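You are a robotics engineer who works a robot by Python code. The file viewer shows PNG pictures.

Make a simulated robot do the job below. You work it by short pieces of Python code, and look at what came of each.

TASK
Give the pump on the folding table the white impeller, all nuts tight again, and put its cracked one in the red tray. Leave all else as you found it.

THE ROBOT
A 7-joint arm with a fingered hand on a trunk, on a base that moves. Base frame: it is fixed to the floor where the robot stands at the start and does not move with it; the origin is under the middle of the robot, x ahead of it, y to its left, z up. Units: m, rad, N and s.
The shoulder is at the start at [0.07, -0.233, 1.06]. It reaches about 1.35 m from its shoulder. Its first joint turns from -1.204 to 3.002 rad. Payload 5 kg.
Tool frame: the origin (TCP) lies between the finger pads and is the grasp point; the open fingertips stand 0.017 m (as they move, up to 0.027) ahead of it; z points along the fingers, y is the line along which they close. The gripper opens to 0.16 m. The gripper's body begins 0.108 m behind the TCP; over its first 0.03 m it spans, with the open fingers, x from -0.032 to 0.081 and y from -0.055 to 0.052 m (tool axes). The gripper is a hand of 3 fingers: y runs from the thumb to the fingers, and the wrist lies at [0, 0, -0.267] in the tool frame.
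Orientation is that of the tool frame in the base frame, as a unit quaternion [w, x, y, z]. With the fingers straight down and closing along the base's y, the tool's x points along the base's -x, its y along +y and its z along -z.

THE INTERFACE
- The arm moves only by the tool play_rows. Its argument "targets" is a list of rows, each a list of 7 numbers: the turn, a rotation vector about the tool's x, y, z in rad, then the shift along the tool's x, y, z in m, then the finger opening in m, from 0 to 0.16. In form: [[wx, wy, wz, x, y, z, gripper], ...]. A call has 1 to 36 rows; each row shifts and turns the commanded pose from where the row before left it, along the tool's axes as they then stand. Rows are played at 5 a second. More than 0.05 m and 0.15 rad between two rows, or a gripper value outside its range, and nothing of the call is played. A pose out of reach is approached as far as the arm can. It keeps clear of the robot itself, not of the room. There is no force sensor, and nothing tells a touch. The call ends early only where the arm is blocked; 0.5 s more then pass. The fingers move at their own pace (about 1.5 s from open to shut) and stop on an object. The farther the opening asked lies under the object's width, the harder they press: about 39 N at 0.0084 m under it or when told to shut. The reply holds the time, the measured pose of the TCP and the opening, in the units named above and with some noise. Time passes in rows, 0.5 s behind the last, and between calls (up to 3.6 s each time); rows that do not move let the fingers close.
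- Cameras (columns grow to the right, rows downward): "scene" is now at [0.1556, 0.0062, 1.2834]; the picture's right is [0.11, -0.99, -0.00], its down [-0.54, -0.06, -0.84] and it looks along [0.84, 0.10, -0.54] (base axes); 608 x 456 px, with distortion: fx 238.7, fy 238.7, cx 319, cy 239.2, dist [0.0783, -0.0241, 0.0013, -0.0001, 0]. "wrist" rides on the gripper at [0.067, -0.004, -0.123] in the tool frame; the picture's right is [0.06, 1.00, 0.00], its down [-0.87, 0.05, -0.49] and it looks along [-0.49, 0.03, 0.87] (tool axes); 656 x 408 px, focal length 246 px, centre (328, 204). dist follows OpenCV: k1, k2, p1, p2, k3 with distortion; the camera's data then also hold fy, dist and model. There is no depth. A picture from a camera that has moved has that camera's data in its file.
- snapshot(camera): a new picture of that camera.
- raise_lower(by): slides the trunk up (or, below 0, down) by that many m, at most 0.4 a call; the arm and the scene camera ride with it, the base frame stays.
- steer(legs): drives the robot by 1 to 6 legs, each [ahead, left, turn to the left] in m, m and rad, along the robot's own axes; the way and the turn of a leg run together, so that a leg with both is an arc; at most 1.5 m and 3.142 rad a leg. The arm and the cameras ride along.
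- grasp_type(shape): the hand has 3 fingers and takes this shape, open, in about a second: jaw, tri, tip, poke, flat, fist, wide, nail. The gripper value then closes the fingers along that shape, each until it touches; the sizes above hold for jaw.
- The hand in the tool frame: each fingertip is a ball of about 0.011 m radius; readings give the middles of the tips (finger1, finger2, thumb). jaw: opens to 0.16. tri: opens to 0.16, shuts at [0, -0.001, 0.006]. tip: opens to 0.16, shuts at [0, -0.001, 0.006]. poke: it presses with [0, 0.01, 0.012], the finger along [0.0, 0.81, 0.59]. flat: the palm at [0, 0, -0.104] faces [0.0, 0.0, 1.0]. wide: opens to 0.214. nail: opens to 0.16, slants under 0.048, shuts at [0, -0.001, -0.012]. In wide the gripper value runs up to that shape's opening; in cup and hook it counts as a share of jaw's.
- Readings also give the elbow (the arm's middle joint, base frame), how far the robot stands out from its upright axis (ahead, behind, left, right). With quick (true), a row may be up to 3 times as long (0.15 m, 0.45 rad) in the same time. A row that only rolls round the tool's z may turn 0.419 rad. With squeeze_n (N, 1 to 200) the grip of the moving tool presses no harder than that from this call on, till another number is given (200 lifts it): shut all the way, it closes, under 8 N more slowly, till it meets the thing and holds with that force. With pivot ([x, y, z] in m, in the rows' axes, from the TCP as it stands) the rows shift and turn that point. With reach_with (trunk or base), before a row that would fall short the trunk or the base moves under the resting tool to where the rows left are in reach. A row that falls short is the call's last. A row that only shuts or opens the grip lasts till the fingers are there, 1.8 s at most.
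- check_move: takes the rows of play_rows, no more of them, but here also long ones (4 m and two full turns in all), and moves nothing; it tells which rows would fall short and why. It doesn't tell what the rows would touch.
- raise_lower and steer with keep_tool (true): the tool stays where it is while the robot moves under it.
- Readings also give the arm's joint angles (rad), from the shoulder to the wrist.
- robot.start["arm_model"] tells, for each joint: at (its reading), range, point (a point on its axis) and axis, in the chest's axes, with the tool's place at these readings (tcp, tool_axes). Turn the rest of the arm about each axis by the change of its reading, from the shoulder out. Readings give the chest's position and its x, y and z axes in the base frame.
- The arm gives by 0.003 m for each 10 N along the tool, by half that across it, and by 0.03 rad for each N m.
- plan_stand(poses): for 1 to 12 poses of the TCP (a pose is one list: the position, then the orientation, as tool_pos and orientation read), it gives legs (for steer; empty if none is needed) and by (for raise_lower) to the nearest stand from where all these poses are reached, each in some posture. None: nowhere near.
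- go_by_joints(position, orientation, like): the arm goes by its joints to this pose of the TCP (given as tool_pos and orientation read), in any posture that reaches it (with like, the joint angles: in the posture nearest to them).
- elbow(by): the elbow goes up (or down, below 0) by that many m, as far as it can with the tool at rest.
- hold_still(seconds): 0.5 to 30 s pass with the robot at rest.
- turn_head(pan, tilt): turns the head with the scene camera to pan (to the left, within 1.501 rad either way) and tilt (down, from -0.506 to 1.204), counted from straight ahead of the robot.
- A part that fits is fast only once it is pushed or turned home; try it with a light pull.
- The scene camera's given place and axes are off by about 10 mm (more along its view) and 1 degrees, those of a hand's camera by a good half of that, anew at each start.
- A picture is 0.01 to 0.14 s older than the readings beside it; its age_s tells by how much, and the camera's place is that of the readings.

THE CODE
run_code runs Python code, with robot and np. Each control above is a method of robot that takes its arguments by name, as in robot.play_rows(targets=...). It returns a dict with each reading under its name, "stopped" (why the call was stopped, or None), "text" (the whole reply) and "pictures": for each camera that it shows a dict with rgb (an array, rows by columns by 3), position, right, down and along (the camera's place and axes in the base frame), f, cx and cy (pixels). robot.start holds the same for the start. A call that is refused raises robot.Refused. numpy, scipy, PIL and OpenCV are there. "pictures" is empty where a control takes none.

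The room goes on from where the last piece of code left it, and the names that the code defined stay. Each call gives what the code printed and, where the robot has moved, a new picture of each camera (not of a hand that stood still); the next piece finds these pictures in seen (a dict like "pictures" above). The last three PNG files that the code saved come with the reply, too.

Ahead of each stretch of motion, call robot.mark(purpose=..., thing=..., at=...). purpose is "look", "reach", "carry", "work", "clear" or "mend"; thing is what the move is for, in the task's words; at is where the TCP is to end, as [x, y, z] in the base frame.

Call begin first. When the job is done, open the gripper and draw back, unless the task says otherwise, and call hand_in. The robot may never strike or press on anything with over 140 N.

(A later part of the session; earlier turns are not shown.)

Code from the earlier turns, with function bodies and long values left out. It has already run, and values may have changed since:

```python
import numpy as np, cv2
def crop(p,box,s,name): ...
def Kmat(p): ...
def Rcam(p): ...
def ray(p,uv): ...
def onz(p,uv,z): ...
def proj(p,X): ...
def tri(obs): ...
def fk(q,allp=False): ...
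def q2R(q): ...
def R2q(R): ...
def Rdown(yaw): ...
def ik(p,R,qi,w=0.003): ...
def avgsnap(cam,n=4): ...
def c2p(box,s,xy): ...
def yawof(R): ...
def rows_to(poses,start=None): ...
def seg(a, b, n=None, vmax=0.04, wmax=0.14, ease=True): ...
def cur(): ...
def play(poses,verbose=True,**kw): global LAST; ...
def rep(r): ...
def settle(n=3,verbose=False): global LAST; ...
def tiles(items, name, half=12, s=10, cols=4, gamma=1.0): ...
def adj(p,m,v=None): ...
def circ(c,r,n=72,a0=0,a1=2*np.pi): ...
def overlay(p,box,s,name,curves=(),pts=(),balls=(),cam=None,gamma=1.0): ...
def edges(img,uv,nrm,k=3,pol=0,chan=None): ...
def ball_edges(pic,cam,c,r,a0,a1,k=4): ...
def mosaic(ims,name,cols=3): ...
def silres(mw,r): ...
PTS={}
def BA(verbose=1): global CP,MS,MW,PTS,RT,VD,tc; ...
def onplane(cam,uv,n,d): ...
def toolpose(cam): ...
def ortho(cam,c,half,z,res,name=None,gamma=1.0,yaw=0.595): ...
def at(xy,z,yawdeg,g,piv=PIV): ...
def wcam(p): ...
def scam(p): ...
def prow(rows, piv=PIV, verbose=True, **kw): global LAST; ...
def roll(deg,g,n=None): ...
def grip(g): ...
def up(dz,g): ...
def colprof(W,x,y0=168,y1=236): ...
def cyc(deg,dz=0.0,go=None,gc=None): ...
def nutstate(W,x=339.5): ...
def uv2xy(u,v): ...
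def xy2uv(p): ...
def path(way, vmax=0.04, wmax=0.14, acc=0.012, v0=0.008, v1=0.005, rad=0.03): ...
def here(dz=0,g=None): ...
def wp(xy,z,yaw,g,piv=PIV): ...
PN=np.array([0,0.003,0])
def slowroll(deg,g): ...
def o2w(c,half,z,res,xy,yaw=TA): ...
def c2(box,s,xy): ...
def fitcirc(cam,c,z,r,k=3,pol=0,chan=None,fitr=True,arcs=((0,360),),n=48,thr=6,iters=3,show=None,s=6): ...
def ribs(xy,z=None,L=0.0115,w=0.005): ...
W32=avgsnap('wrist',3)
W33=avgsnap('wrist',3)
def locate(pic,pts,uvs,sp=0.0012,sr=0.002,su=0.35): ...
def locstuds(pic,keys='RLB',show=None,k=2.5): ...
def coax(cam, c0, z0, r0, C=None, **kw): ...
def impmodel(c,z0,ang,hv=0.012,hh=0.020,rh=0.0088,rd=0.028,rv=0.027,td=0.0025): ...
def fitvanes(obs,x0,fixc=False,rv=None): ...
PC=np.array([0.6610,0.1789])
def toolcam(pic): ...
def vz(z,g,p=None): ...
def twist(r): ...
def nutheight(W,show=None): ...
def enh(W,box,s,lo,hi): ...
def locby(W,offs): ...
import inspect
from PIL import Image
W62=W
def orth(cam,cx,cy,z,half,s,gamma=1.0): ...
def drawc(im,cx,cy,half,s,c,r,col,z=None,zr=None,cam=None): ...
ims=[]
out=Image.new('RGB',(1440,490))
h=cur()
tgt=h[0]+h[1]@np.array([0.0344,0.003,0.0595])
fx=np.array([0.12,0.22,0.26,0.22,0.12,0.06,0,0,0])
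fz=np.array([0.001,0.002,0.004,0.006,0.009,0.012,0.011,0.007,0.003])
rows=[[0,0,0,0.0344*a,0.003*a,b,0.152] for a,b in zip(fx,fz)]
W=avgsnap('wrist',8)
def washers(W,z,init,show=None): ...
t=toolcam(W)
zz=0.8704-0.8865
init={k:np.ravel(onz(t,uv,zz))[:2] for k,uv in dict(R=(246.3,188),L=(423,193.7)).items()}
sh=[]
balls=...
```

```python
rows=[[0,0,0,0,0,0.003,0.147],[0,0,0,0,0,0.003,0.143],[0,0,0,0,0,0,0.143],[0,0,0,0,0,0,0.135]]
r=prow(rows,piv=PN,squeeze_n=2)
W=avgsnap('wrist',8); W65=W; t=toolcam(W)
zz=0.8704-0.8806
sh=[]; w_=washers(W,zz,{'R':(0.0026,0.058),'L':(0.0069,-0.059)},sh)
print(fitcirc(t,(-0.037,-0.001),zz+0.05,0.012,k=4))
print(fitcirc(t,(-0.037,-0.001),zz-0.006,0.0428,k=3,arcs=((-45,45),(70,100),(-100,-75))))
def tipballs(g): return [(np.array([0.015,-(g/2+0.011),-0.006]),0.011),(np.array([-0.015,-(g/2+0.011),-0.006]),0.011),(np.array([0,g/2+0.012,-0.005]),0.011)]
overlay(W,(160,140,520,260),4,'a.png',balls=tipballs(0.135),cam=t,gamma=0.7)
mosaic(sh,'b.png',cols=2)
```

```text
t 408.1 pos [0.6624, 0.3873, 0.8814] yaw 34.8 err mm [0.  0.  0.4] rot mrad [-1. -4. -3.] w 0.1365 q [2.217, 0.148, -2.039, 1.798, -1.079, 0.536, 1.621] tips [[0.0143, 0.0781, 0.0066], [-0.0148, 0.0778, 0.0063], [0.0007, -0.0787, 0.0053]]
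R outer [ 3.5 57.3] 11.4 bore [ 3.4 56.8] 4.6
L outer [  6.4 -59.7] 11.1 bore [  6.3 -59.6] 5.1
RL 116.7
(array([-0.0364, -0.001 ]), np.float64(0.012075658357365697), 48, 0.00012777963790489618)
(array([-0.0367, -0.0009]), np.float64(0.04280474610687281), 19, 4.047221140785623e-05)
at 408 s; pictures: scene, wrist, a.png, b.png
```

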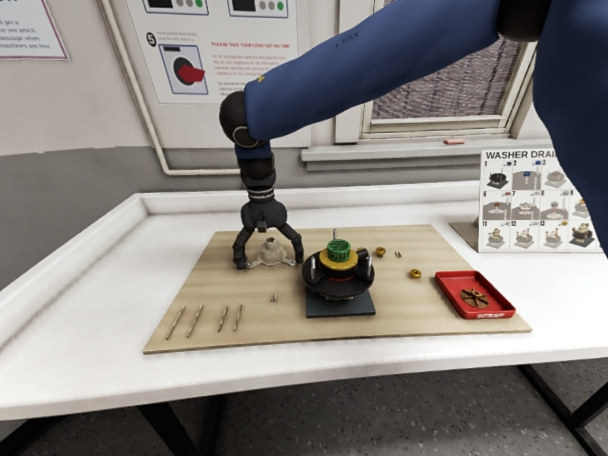

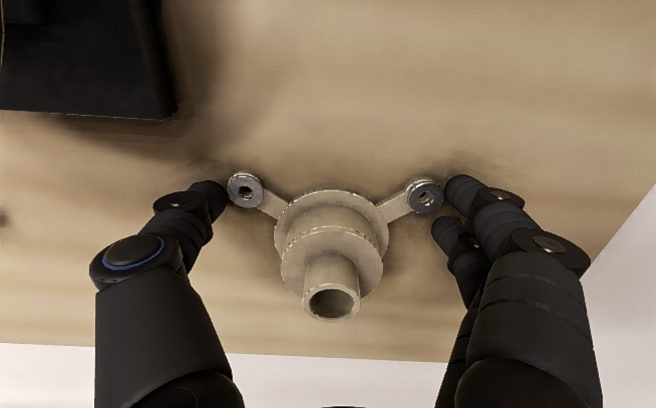

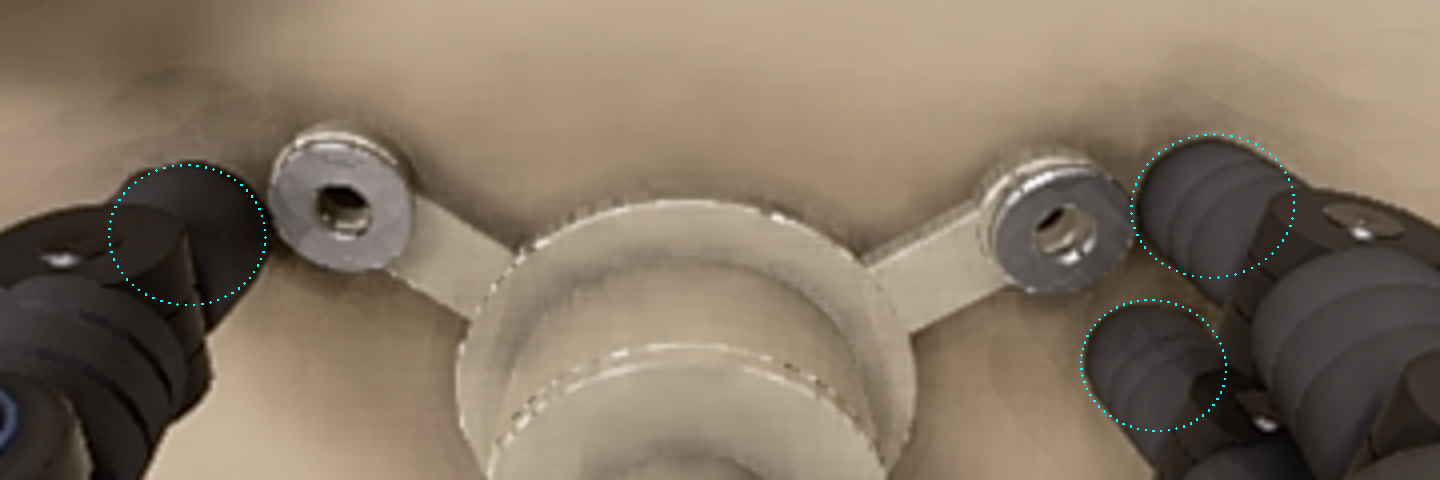

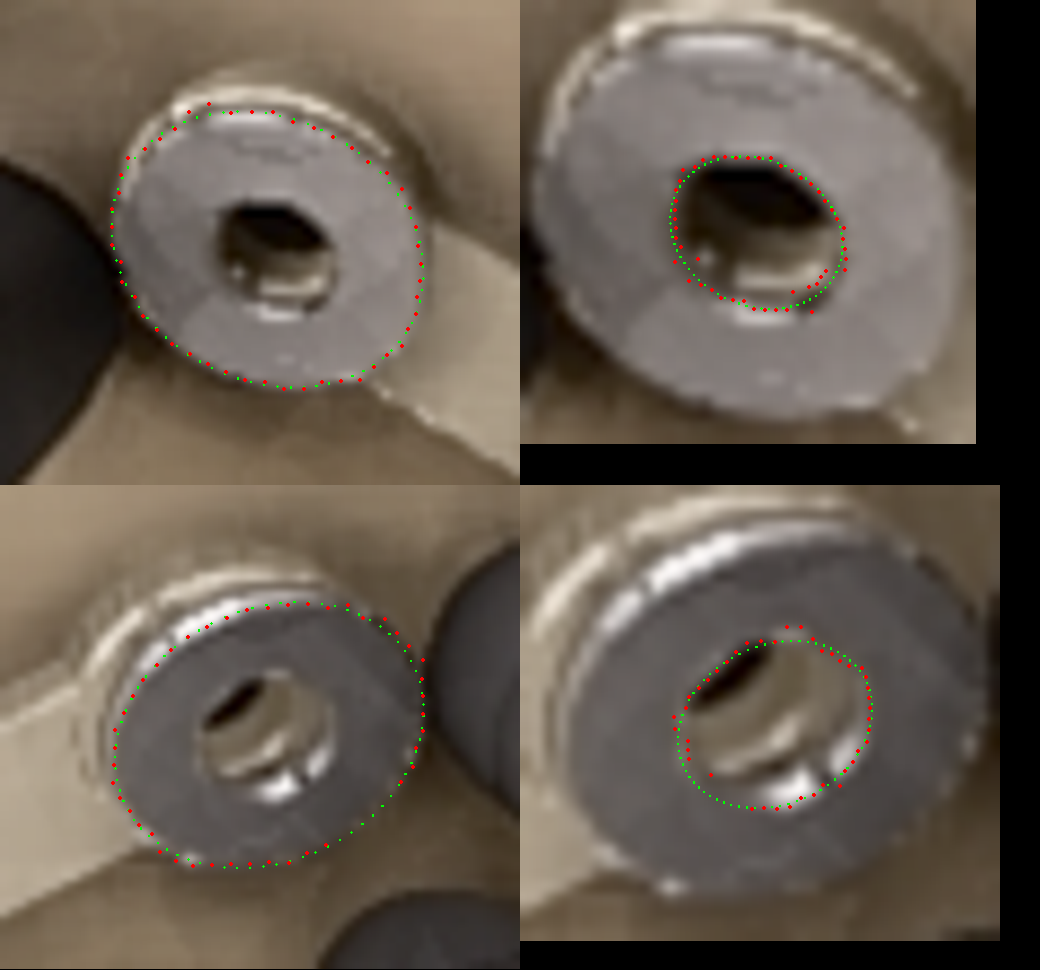

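```python
rows=[[0,0,0,0,-0.001,0,0.135],[0,0,0,0,-0.0012,0,0.135]]
r=prow(rows,piv=PN,squeeze_n=2)
W=avgsnap('wrist',8); W66=W; t=toolcam(W)
sh=[]; w_=washers(W,zz,{'R':(0.0034,0.055),'L':(0.006,-0.0595)},sh)
c1=fitcirc(t,(-0.037,-0.003),zz+0.05,0.012,k=4); c2=fitcirc(t,(-0.037,-0.003),zz-0.006,0.0428,k=3,arcs=((-45,45),(70,100),(-100,-75)))
cc=(c1[0]+c2[0])/2; print(c1,c2); print({k:np.round((v-cc)*1000,1) for k,v in w_.items()},'ideal R (38.7,58.3) L (41.5,-56.3)')
overlay(W,(160,140,520,260),4,'a.png',balls=tipballs(0.135),cam=t,gamma=0.7)
mosaic(sh,'b.png',cols=2)
```

```text
t 408.8 pos [0.665, 0.3846, 0.8795] yaw 34.8 err mm [ 1.4 -0.9 -1.5] rot mrad [ 1. -4. -3.] w 0.1353 q [2.217, 0.154, -2.039, 1.801, -1.08, 0.534, 1.62] tips [[0.0143, 0.0781, 0.0066], [-0.0148, 0.0778, 0.0063], [-0.0005, -0.0802, 0.0041]]
R outer [ 3.3 53.9] 11.6 bore [ 3.1 53.9] 4.6
L outer [  5.6 -60.5] 11.1 bore [  5.5 -60.4] 5.1
RL 114.4
(array([-0.0368, -0.0044]), np.float64(0.012045292581286475), 48, 0.00011999968841536809) (array([-0.0372, -0.0044]), np.float64(0.04284564130696807), 19, 0.00015424309842160255)
{'R': array([40.2, 58.3]), 'L': array([ 42.5, -56. ])} ideal R (38.7,58.3) L (41.5,-56.3)
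at 409 s; pictures: scene, wrist, a.png, b.png
```

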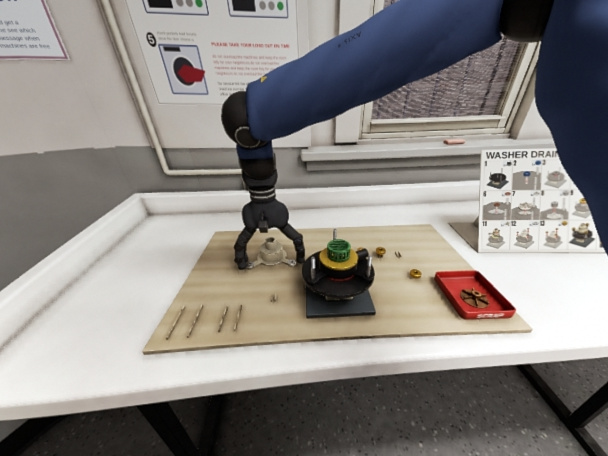

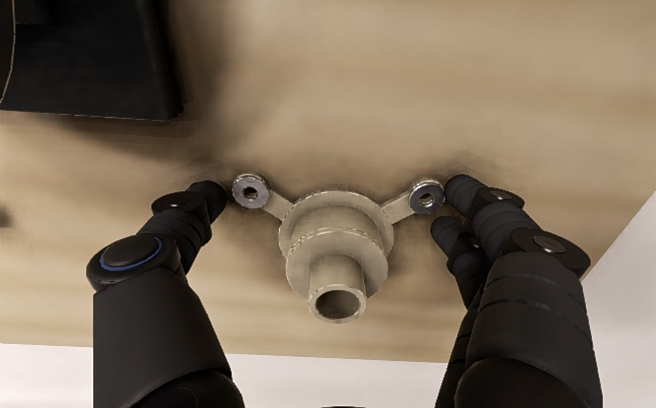

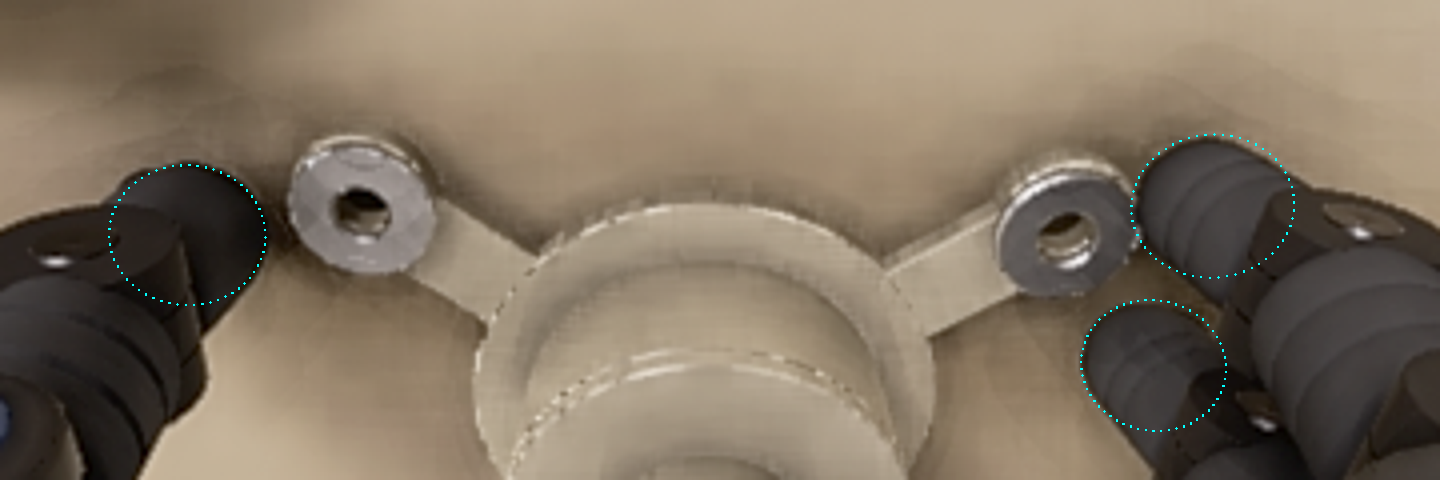

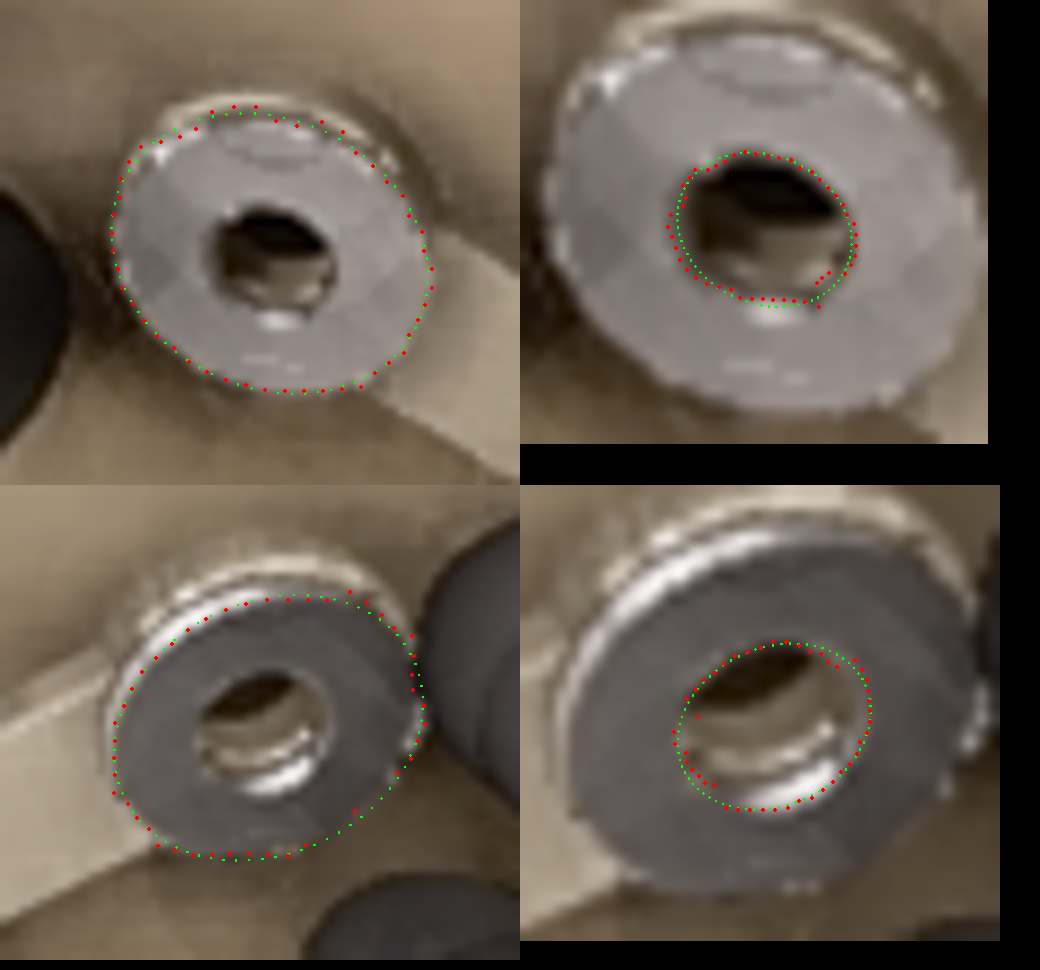

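```python
h=cur(); tgt=h[0]+h[1]@np.array([-0.036,0.0008,-0.0385])
robot.mark(purpose='reach',thing='pump cover',at=[float(x) for x in tgt])
rows=[[0,0,0,0,0,0,0.146],[0,0,0,0,0.0005,-0.006,0.146],[0,0,0,-0.003,0.0003,-0.012,0.146],[0,0,0,-0.008,0,-0.012,0.13],[0,0,0,-0.011,0,-0.007,0.10],[0,0,0,-0.009,0,-0.0015,0.08],[0,0,0,-0.005,0,0,0.06],[0,0,0,0,0,0,0.04]]
r=prow(rows,piv=PN,squeeze_n=10)
W=avgsnap('wrist',8); W67=W; t=toolcam(W)
sh=[]; w_=washers(W,-0.0485,{'R':(0.039,0.054),'L':(0.041,-0.060),'B':(-0.070,-0.005)},sh)
print(fitcirc(t,(-0.001,-0.004),0.0015,0.012,k=4,show=sh),fitcirc(t,(-0.001,-0.004),-0.0545,0.0428,k=3,arcs=((-45,45),(70,90),(-90,-75))))
mosaic(sh,'b.png',cols=4)
```

```text
t 412.2 pos [0.6938, 0.4068, 0.9193] yaw 34.8 err mm [ 1.1  0.  -0.2] rot mrad [-1. -4. -3.] w 0.0406 q [2.25, 0.131, -2.058, 1.695, -1.107, 0.613, 1.531] tips [[0.0157, 0.0297, 0.0057], [-0.015, 0.0303, 0.0059], [-0.0001, -0.032, 0.0042]]
R outer [38.8 55.1] 11.0 bore [38.9 55.4] 4.8
L outer [ 42.  -58.5] 11.4 bore [ 42.1 -58.7] 4.4
B outer [-69.3  -5.1] 11.2 bore [-69.7  -4.9] 4.9
RL 113.9
(array([-0.0003, -0.0029]), np.float64(0.01208888299476986), 48, 0.00013303213007723452) (array([-0.0002, -0.0029]), np.float64(0.04276886875216147), 17, 7.043726689930085e-05)
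at 412 s; pictures: scene, wrist
```

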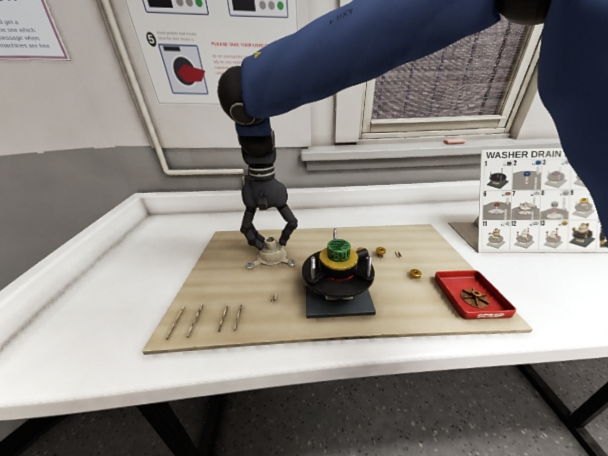

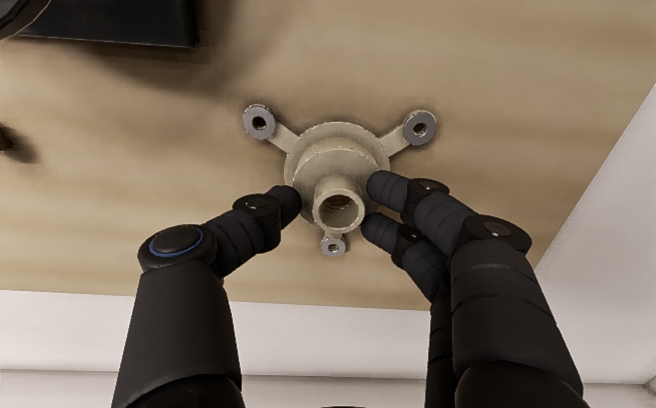

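```python
r=prow([[0,0,0,0,0,0,0.012]],piv=PN,squeeze_n=6)
robot.mark(purpose='carry',thing='pump cover',at=[0.6627,0.1765,1.0286])
r=prow([[0,0,0,0,0,0,0.012],[0,0,0,0,0,-0.002,0.012],[0,0,0,0,0,-0.004,0.012],[0,0,0,0,0,-0.006,0.012]],piv=PN,squeeze_n=12)
W=avgsnap('wrist',8); W68=W; t=toolcam(W)
sh=[]; w_=washers(W,-0.0485,{'R':(0.039,0.055),'L':(0.042,-0.059),'B':(-0.070,-0.005)},sh)
print(fitcirc(t,(-0.001,-0.004),0.0015,0.012,k=4,show=sh),fitcirc(t,(-0.001,-0.004),-0.0545,0.0428,k=3,arcs=((-45,45),(70,90),(-90,-75))))
mosaic(sh,'b.png',cols=4)
```

```text
t 413.3 pos [0.6938, 0.4068, 0.919] yaw 34.8 err mm [ 1.1  0.  -0.5] rot mrad [-1. -4. -3.] w 0.0239 q [2.25, 0.131, -2.058, 1.695, -1.107, 0.613, 1.532] tips [[0.015, 0.0222, 0.0059], [-0.0149, 0.0226, 0.006], [0.0002, -0.0234, 0.0052]]
t 414.6 pos [0.693, 0.4069, 0.9307] yaw 34.8 err mm [ 0.3  0.1 -0.8] rot mrad [ 1. -4. -3.] w 0.0226 q [2.264, 0.131, -2.053, 1.684, -1.119, 0.63, 1.52] tips [[0.0152, 0.0222, 0.0064], [-0.0141, 0.0211, 0.0057], [-0.0004, -0.022, 0.0054]]
R outer [38.  55.7] 11.3 bore [38.3 55.8] 4.9
L outer [ 41.3 -57.9] 11.4 bore [ 41.6 -58.1] 4.4
B outer [-70.5  -4.8] 11.6 bore [-70.2  -4.7] 4.2
RL 113.8
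(array([-0.0006, -0.0033]), np.float64(0.012202527998134568), 48, 0.00012451204636821072) (array([-0.0007, -0.0028]), np.float64(0.04282105090127602), 16, 0.00024558861281353747)
at 415 s; pictures: scene, wrist
```

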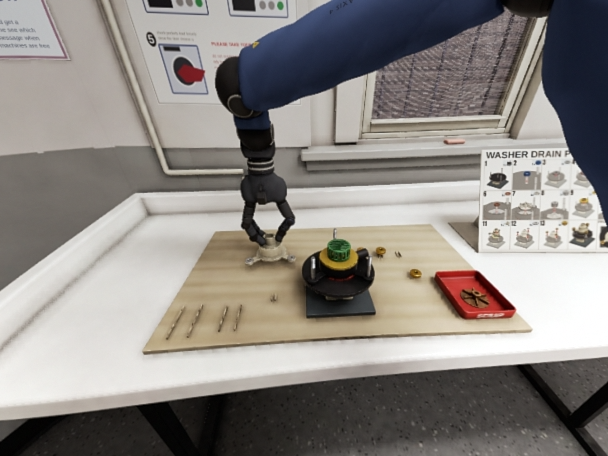

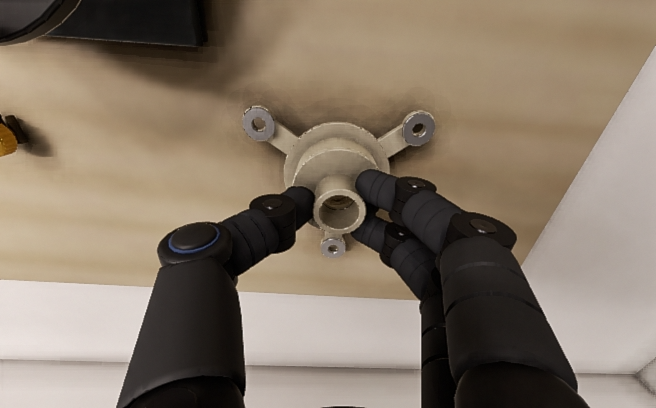

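```python
h=here()
PCV=np.array([-0.0006,0.003,0])
way=[h,(np.array([h[0][0],h[0][1]-0.01,1.086]),34.6,0.012),wp(PC,1.086,34,0.012,PCV),wp(PC,1.0655,34,0.012,PCV)]
P=path(way,vmax=0.028,acc=0.006,v0=0.008,v1=0.003,rad=0.05)
print(np.array([p[0] for p in P]))
r=play(P,squeeze_n=12)
W=avgsnap('wrist',10); W69=W; t=toolcam(W); c=wcam(W)
sh=[]; w_=washers(W,-0.0485,{'R':(0.038,0.0557),'L':(0.0415,-0.058),'B':(-0.070,-0.005)},sh)
print(fitcirc(t,(-0.001,-0.004),0.0015,0.012,k=4,show=sh),fitcirc(t,(-0.001,-0.004),-0.0545,0.0428,k=3,arcs=((-45,45),(70,90),(-90,-75))))
tiles([(W,proj(c,PTS['stud'+k])[0],k) for k in 'RLB'],'b.png',half=22,s=11,gamma=0.8)
crop(W,(200,70,480,310),4,'a.png')
```

```text
[[0.6927 0.4063 0.9391]
 [0.6927 0.4054 0.9523]
 [0.6927 0.4042 0.9711]
 [0.6927 0.4026 0.9957]
 [0.6927 0.4009 1.0221]
 [0.6925 0.3982 1.0484]
 [0.6911 0.3868 1.0719]
 [0.6881 0.364  1.0843]
 [0.6845 0.3379 1.086 ]
 [0.6809 0.3117 1.086 ]
 [0.6773 0.2854 1.086 ]
 [0.6737 0.2592 1.086 ]
 [0.67   0.2329 1.086 ]
 [0.6665 0.2077 1.0856]
 [0.6638 0.1881 1.0833]
 [0.6622 0.1763 1.0768]
 [0.6622 0.1761 1.0683]
 [0.6622 0.1761 1.0655]]
t 418.6 pos [0.6626, 0.1753, 1.0655] yaw 33.8 err mm [ 0.4 -0.8  0. ] rot mrad [-1. -2. -3.] w 0.0219 q [2.546, 0.49, -1.977, 2.079, -1.239, 0.778, 1.548] tips [[0.0152, 0.0222, 0.0064], [-0.0141, 0.0211, 0.0057], [-0.0004, -0.022, 0.0054]]
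R outer [38.1 56.1] 11.6 bore [37.7 56.5] 4.8
L outer [ 42.1 -57.2] 11.5 bore [ 42.1 -57.7] 4.4
B outer [-69.6  -4.5] 11.2 bore [-69.6  -4.7] 4.8
RL 113.8
(array([-0.0008, -0.0034]), np.float64(0.012113257041309685), 48, 0.00015742214012650756) (array([ 0.0002, -0.0022]), np.float64(0.04276416962572151), 17, 0.00014151620836052453)
at 419 s; pictures: scene, wrist, a.png
```

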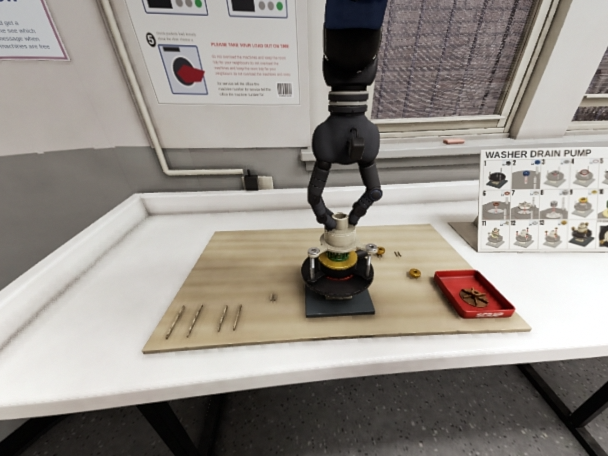

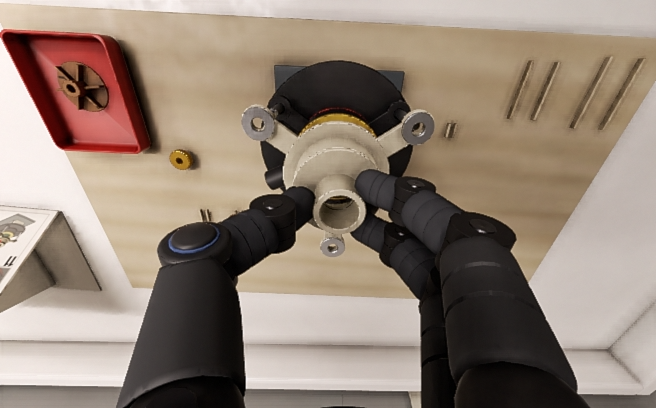

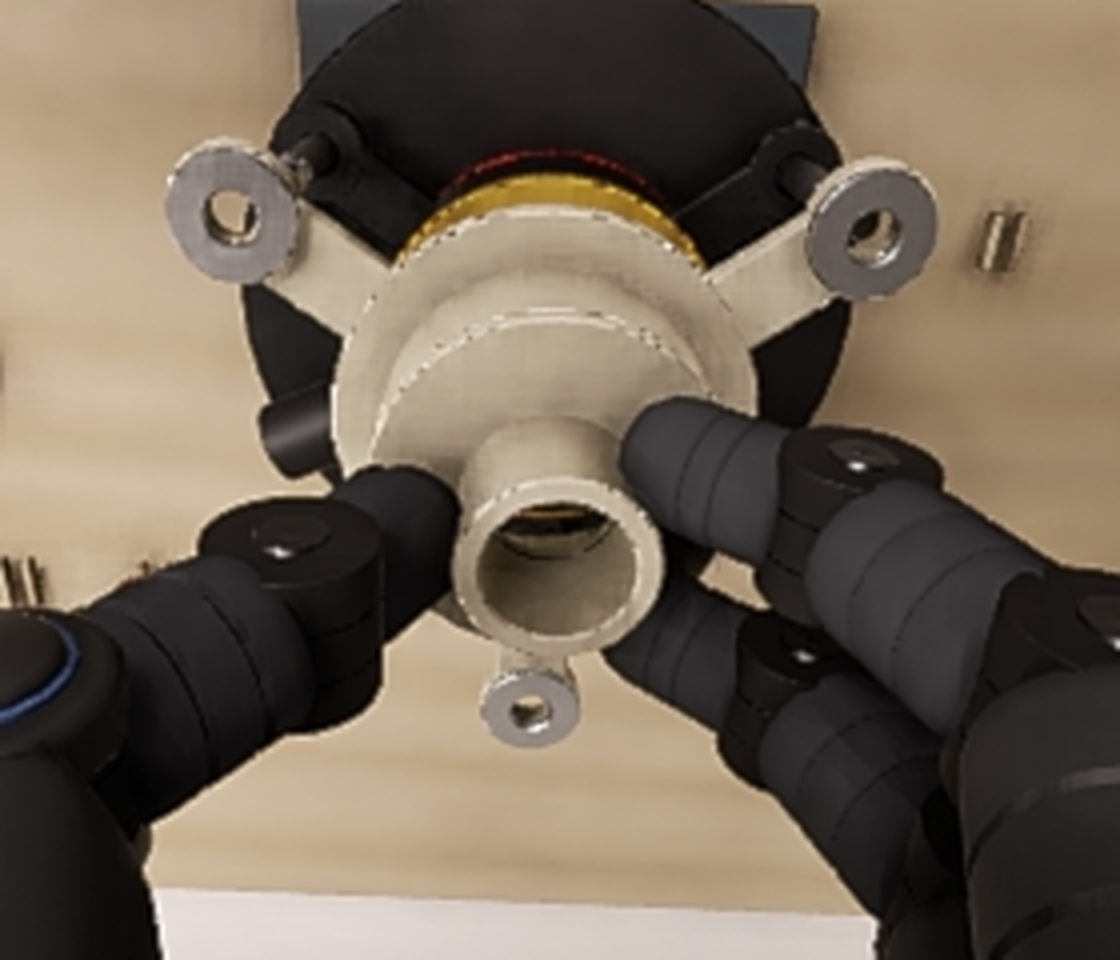

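```python
print({k:np.round(v,4).tolist() for k,v in PTS.items()})
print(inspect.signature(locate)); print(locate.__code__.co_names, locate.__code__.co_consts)
c32=wcam(W32); c33=wcam(W33)
tiles([(W32,proj(c32,PTS['stud'+k])[0],k) for k in 'RLB']+[(W33,proj(c33,PTS['stud'+k])[0],k) for k in 'RLB'],'b.png',half=12,s=11,cols=3)
out=Image.new('RGB',(1312,2*816))
for i,Wx in enumerate([W32,W69]):
    out.paste(Image.fromarray(np.asarray(Wx['rgb']).astype(np.uint8)).resize((1312,816),Image.LANCZOS),(0,816*i))
out.save('a.png')
```

```text
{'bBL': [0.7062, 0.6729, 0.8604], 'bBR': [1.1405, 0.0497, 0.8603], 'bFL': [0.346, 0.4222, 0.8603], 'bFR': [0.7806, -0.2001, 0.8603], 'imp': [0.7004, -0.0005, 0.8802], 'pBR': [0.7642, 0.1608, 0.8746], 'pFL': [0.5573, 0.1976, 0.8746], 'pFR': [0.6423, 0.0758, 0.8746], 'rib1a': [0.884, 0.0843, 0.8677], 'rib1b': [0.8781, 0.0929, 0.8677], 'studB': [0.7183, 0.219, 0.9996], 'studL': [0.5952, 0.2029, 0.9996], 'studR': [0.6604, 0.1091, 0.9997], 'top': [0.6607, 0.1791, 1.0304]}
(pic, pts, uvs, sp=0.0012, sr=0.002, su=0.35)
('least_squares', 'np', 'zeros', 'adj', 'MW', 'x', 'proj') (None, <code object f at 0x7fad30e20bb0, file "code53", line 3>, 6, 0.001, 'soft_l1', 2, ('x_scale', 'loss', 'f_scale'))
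at 419 s; pictures: b.png, a.png
```

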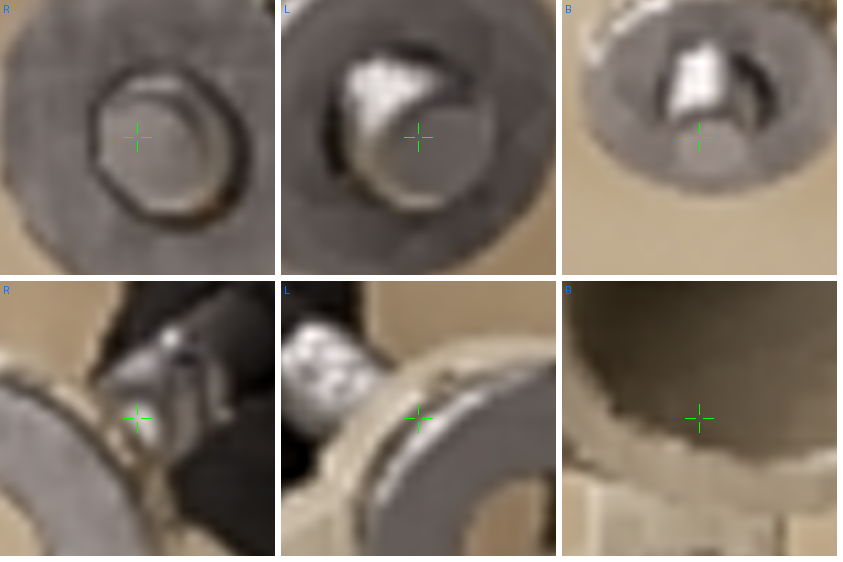

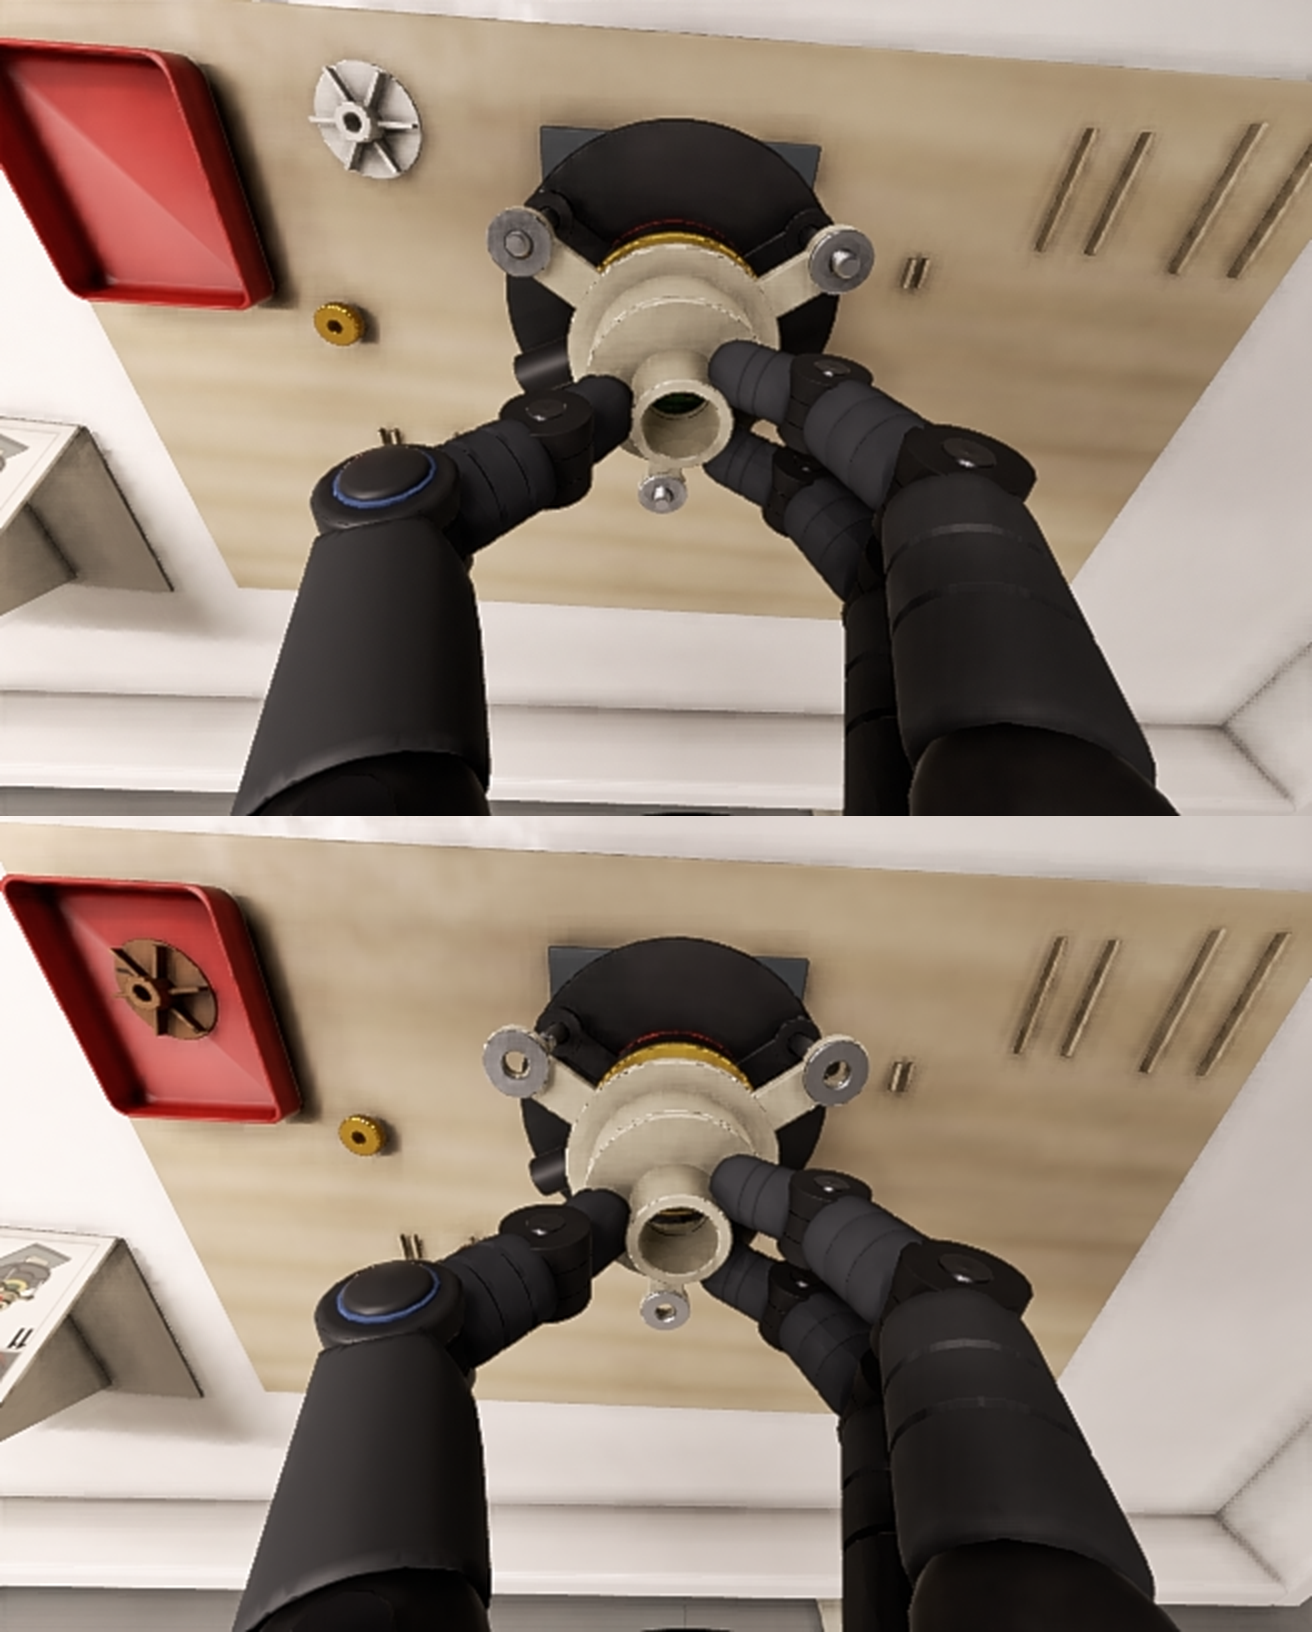

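```python
from scipy.optimize import least_squares
from scipy.spatial.transform import Rotation as Rot
ref32,pt32,Rt32=locby(W32,{'R':(1.0,1.2),'L':(1.7,1.35),'B':(1.3,1.0)})
ref62,pt62,Rt62=locby(W62,{'R':(1.3,1.4),'L':(0.65,1.35),'B':(0.35,0.5)})
FE=[((541,126),0.8746,0.012),((821,146),0.8746,0.012),((339,326),0.872,0.022),((915,272),0.865,0.016),((1090,130),0.866,0.012),((1042,250),0.866,0.012),((1148,133),0.866,0.012),((1092,254),0.866,0.012),((1254,126),0.866,0.012),((1176,272),0.866,0.012),((1234,276),0.866,0.012),((238,587),0.8603,0.02),((172,590),0.85,0.02),((1222,725),0.85,0.04),((390,433),0.866,0.009)]
FX=[(np.ravel(onz(ref32,(u/2-0.25,v/2-0.25),z))[:3],hf) for (u,v),z,hf in FE]
def patch(cam,X,hf,n=48):
    g=(np.arange(n)-(n-1)/2)*2*hf/n
    A,B=np.meshgrid(g,g)
    uv=proj(cam,np.c_[X[0]+A.ravel(),X[1]+B.ravel(),np.full(A.size,X[2])])
    if uv[:,0].min()<0 or uv[:,0].max()>655 or uv[:,1].min()<0 or uv[:,1].max()>407: return None
    im=np.asarray(cam['rgb'],np.float32).mean(2)
    return cv2.remap(im,uv[:,0].reshape(n,n).astype(np.float32),uv[:,1].reshape(n,n).astype(np.float32),cv2.INTER_CUBIC)
def match(ref,cam,X,hf):
    a=patch(ref,X,hf)
    if a is None: return None
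    a=cv2.GaussianBlur(a,(0,0),1.5); a=(a-a.mean())/a.std()
    def f(d):
        b=patch(cam,X+np.r_[d*1e-3,0],hf)
        if b is None: return np.ones(a.size)*2
        b=cv2.GaussianBlur(b,(0,0),1.5); return ((b-b.mean())/b.std()-a).ravel()
    best=min(((np.mean(f(np.array([i,j],float))**2),i,j) for i in range(-4,5) for j in range(-4,5)))
    d=np.array(best[1:],float)
    for _ in range(6):
        r0=f(d); J=np.c_[(f(d+[0.3,0])-f(d-[0.3,0]))/0.6,(f(d+[0,0.3])-f(d-[0,0.3]))/0.6]
        d=d-np.clip(np.linalg.lstsq(J,r0,rcond=None)[0],-0.7,0.7)
    return d*1e-3,np.mean(f(d)**2)
def camadj(c,x):
    R=Rot.from_rotvec(x[3:]).as_matrix(); q=dict(c); q['position']=np.array(c['position'])+x[:3]
    for k in('right','down','along'): q[k]=R@np.array(c[k])
    return q
def relocate(W,ref,FX,verbose=True):
    c0=wcam(W); cam=c0
    for it in range(2):
        Xs=[];U=[]
        for X,hf in FX:
            m=match(ref,cam,X,hf)
            if m is None or m[1]>0.25: continue
            Xs.append(X);U.append(proj(cam,X+np.r_[m[0],0])[0])
        Xs=np.array(Xs);U=np.array(U)
        s=least_squares(lambda x:np.r_[((proj(camadj(c0,x),Xs)-U)/0.2).ravel(),x[:3]/0.002,x[3:]/0.004],np.zeros(6),x_scale=1e-3,loss='soft_l1',f_scale=1.5)
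        cam=camadj(c0,s.x)
    e=proj(cam,Xs)-U
    if verbose: print('n',len(Xs),'adj',np.round(s.x*1000,1),'rms',np.round(np.sqrt((e**2).mean()),2))
    return cam
def studs_in_tool(cam):
    pt,Rt=toolpose(cam)[:2]
    return {k:(Rt.T@(np.array(PTS['stud'+k])-pt))*np.array([1,-1,-1]) for k in 'RLB'},pt,Rt
for ref in (ref32,ref62):
    cam=relocate(W69,ref,FX); st,pt,Rt=studs_in_tool(cam)
    print(pt,{k:np.round(v*1000,1) for k,v in st.items()}); print('washer-stud',{k:np.round((w_[k]-st[k][:2])*1000,1) for k in st})
cam=relocate(W62,ref32,FX); print('check',toolpose(cam)[0],pt62)
print({k:np.round(v*1000,1) for k,v in studs_in_tool(ref32)[0].items()})
```

```text
loc [ 0.  -1.1 -0.8 -0.3 -0.3 -0.4] [[0.2, 0.0], [-0.1, -0.2], [-0.2, 0.1]] [0.6628 0.1771 1.0408] [ 0.0044 -0.0007 -1.    ]
loc [-0.6 -0.9  0.3 -0.1 -0.  -0. ] [[-0.1, -0.2], [-0.1, 0.1], [0.2, 0.1]] [0.6617 0.1778 1.0321] [ 0.004 -0.    -1.   ]
n 15 adj [ 0.4  0.1 -0.5 -0.5  0.9 -1.1] rms 0.24
[0.6631 0.1755 1.064 ] {'R': array([ 39.4,  53.6, -64.3]), 'L': array([ 41.3, -60.6, -64.3]), 'B': array([-69.9,  -5.4, -64.5])}
washer-stud {'R': array([-1.5,  2.6]), 'L': array([0.8, 3.1]), 'B': array([0.3, 0.8])}
n 7 adj [ 0.6 -0.  -0.4  0.3  1.  -2. ] rms 0.19
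[0.6634 0.1755 1.0641] {'R': array([ 39.5,  53.6, -64.3]), 'L': array([ 41.5, -60.6, -64.4]), 'B': array([-69.7,  -5.6, -64.7])}
washer-stud {'R': array([-1.6,  2.7]), 'L': array([0.6, 3.2]), 'B': array([0.1, 1. ])}
n 7 adj [-0.5 -1.   0.   0.   0.1  2.7] rms 0.25
check [0.6617 0.1778 1.0319] [0.6617 0.1778 1.0321]
{'R': array([ 41.1,  54.2, -41.1]), 'L': array([ 40.8, -60. , -40.8]), 'B': array([-69.3,  -2.8, -41.4])}
at 419 s; pictures: none, as the robot has not moved
```

```python
rows=[[0,0,0.009,0.0001,0.001,0.0015,0.012],[0,0,0.009,0.0001,0.001,0.0015,0.012]]
r=prow(rows,piv=np.array([0,0.002,0]),squeeze_n=12)
def covstate(W,init,refs=(ref32,ref62)):
    t=toolcam(W)
    w=washers(W,-0.0485,init,None)
    s_=fitcirc(t,(-0.001,-0.003),0.0015,0.012,k=4); f_=fitcirc(t,(0,-0.003),-0.0545,0.0428,k=3,arcs=((-45,45),(70,90),(-90,-75)))
    print('spout',np.round(s_[0]*1000,1),round(s_[1]*1000,2),'flange',np.round(f_[0]*1000,1),round(f_[1]*1000,2))
    for ref in refs:
        cam=relocate(W,ref,FX); st,pt,Rt=studs_in_tool(cam)
        pc=(Rt.T@(np.r_[PC,0.9996]-pt))*np.array([1,-1,-1])
        print(pt,'studs z',[round(v[2]*1000,1) for v in st.values()],'washer-stud',{k:np.round((w[k]-st[k][:2])*1000,1) for k in st},'flange-PC',np.round((f_[0]-pc[:2])*1000,1))
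    return w
W=avgsnap('wrist',10); W70=W
w_=covstate(W,w_)
crop(W,(200,70,480,310),4,'a.png')
```

```text
t 419.6 pos [0.6606, 0.1774, 1.0607] yaw 33.0 err mm [-0.3 -0.2 -1.8] rot mrad [-2.  1.  0.] w 0.0219 q [2.539, 0.489, -1.972, 2.084, -1.236, 0.773, 1.571] tips [[0.0152, 0.0222, 0.0064], [-0.0141, 0.0211, 0.0057], [-0.0001, -0.0219, 0.004]]
R outer [38.1 56. ] 11.6 bore [37.6 56.3] 4.9
L outer [ 42.1 -57.2] 11.5 bore [ 42.  -57.7] 4.4
B outer [-69.4  -4.6] 11.4 bore [-69.6  -4.7] 4.8
RL 113.6
spout [-0.8 -3.4] 12.1 flange [ 0.1 -2.2] 42.8
n 15 adj [-1.7 -1.1 -0.1 -0.2  1.7  0.7] rms 0.2
[0.661  0.1767 1.0606] studs z [np.float64(-61.0), np.float64(-61.0), np.float64(-61.0)] washer-stud {'R': array([ 0.5, -0.2]), 'L': array([1.3, 0.4]), 'B': array([ 1.7, -0.5])} flange-PC [ 1.4 -0.4]
n 7 adj [-0.9 -0.7  0.2 -1.2  3.9 -0.2] rms 0.14
[0.6615 0.1769 1.0607] studs z [np.float64(-61.1), np.float64(-61.2), np.float64(-60.9)] washer-stud {'R': array([ 0.1, -0.1]), 'L': array([0.8, 0.5]), 'B': array([ 1.3, -0.3])} flange-PC [ 0.9 -0.3]
at 420 s; pictures: scene, wrist, a.png
```

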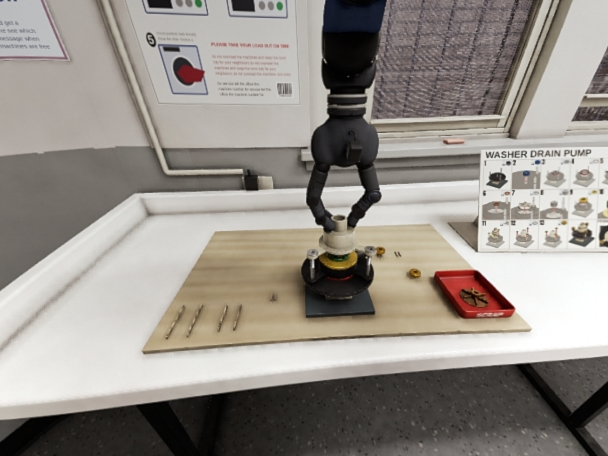

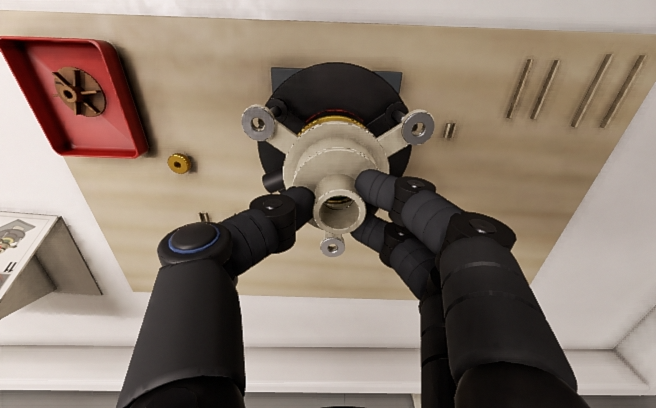

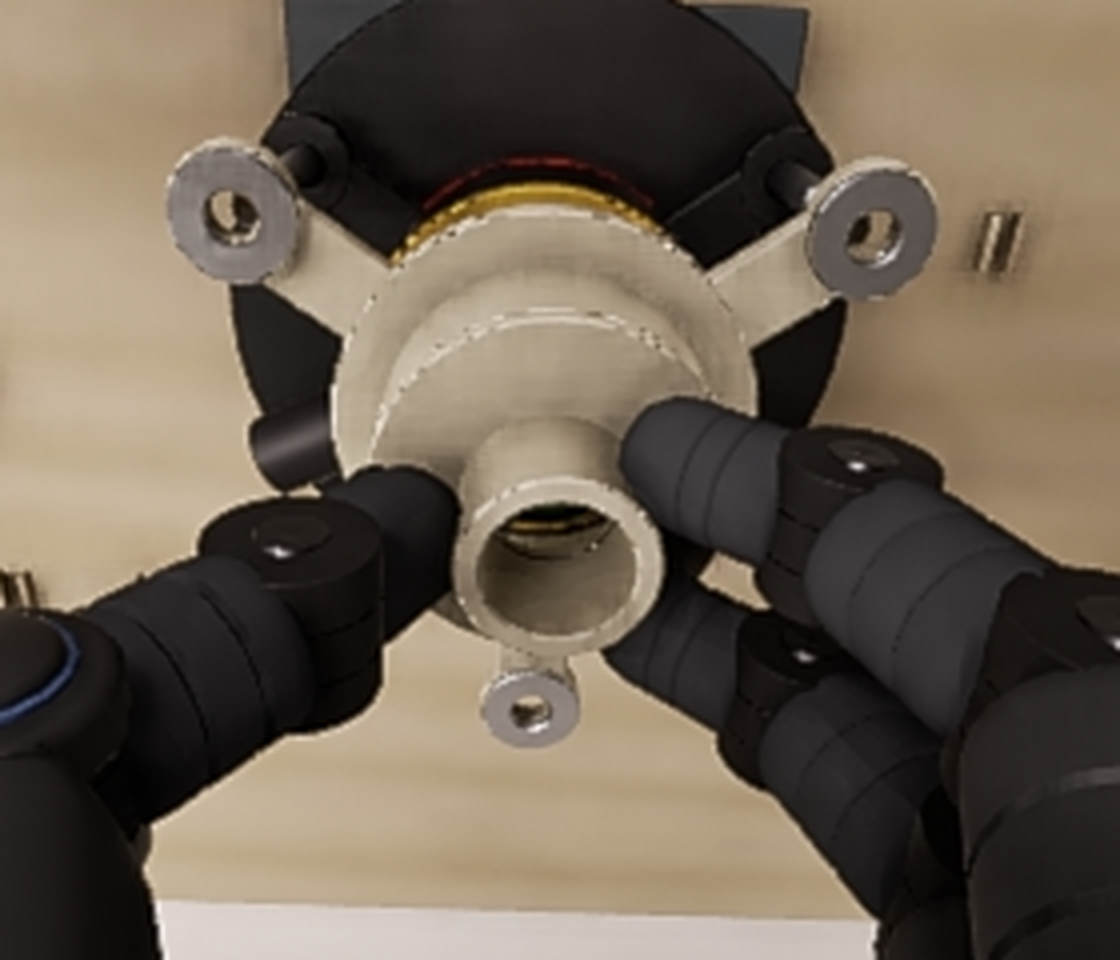

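```python
rows=[[0,0,0,-0.0006,0,0.001,0.012],[0,0,0,0,0,0.0015,0.012],[0,0,0,0,0,0.002,0.012],[0,0,0,0,0,0.002,0.012]]
r=prow(rows,piv=np.array([0,0.002,0]),squeeze_n=12)
W=avgsnap('wrist',10); W71=W
w_=covstate(W,w_)
t=toolcam(W)
mosaic([orth(t,w_[k][0],w_[k][1],-0.0485,0.016,15000,0.8) for k in 'RLB'],'b.png',cols=3)
```

```text
t 420.7 pos [0.6602, 0.176, 1.0577] yaw 33.0 err mm [-1.2 -1.9  1.7] rot mrad [-1.  2.  0.] w 0.0219 q [2.531, 0.49, -1.97, 2.089, -1.232, 0.764, 1.576] tips [[0.0143, 0.0214, 0.0053], [-0.0141, 0.0211, 0.0057], [0.0003, -0.0217, 0.0055]]
R outer [37.7 55.3] 11.4 bore [37.8 55.3] 4.8
L outer [ 41.7 -58.5] 11.5 bore [ 41.7 -58.9] 4.5
B outer [-70.2  -5.4] 11.5 bore [-70.4  -5.1] 4.5
RL 114.1
spout [-1.  -3.2] 12.17 flange [-0.3 -3.1] 42.74
n 15 adj [-0.6 -1.1 -0.7 -0.8  2.1 -3. ] rms 0.17
[0.6614 0.177  1.0549] studs z [np.float64(-55.2), np.float64(-55.3), np.float64(-55.3)] washer-stud {'R': array([-0., -1.]), 'L': array([ 0.4, -0.9]), 'B': array([ 0.4, -1.1])} flange-PC [ 0.5 -1.3]
n 7 adj [-0.3 -0.8 -0.4 -1.7  3.3 -4.1] rms 0.11
[0.6616 0.1771 1.0552] studs z [np.float64(-55.5), np.float64(-55.7), np.float64(-55.4)] washer-stud {'R': array([-0.2, -1. ]), 'L': array([ 0.2, -0.9]), 'B': array([ 0.2, -1. ])} flange-PC [ 0.3 -1.3]
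at 421 s; pictures: scene, wrist, b.png
```

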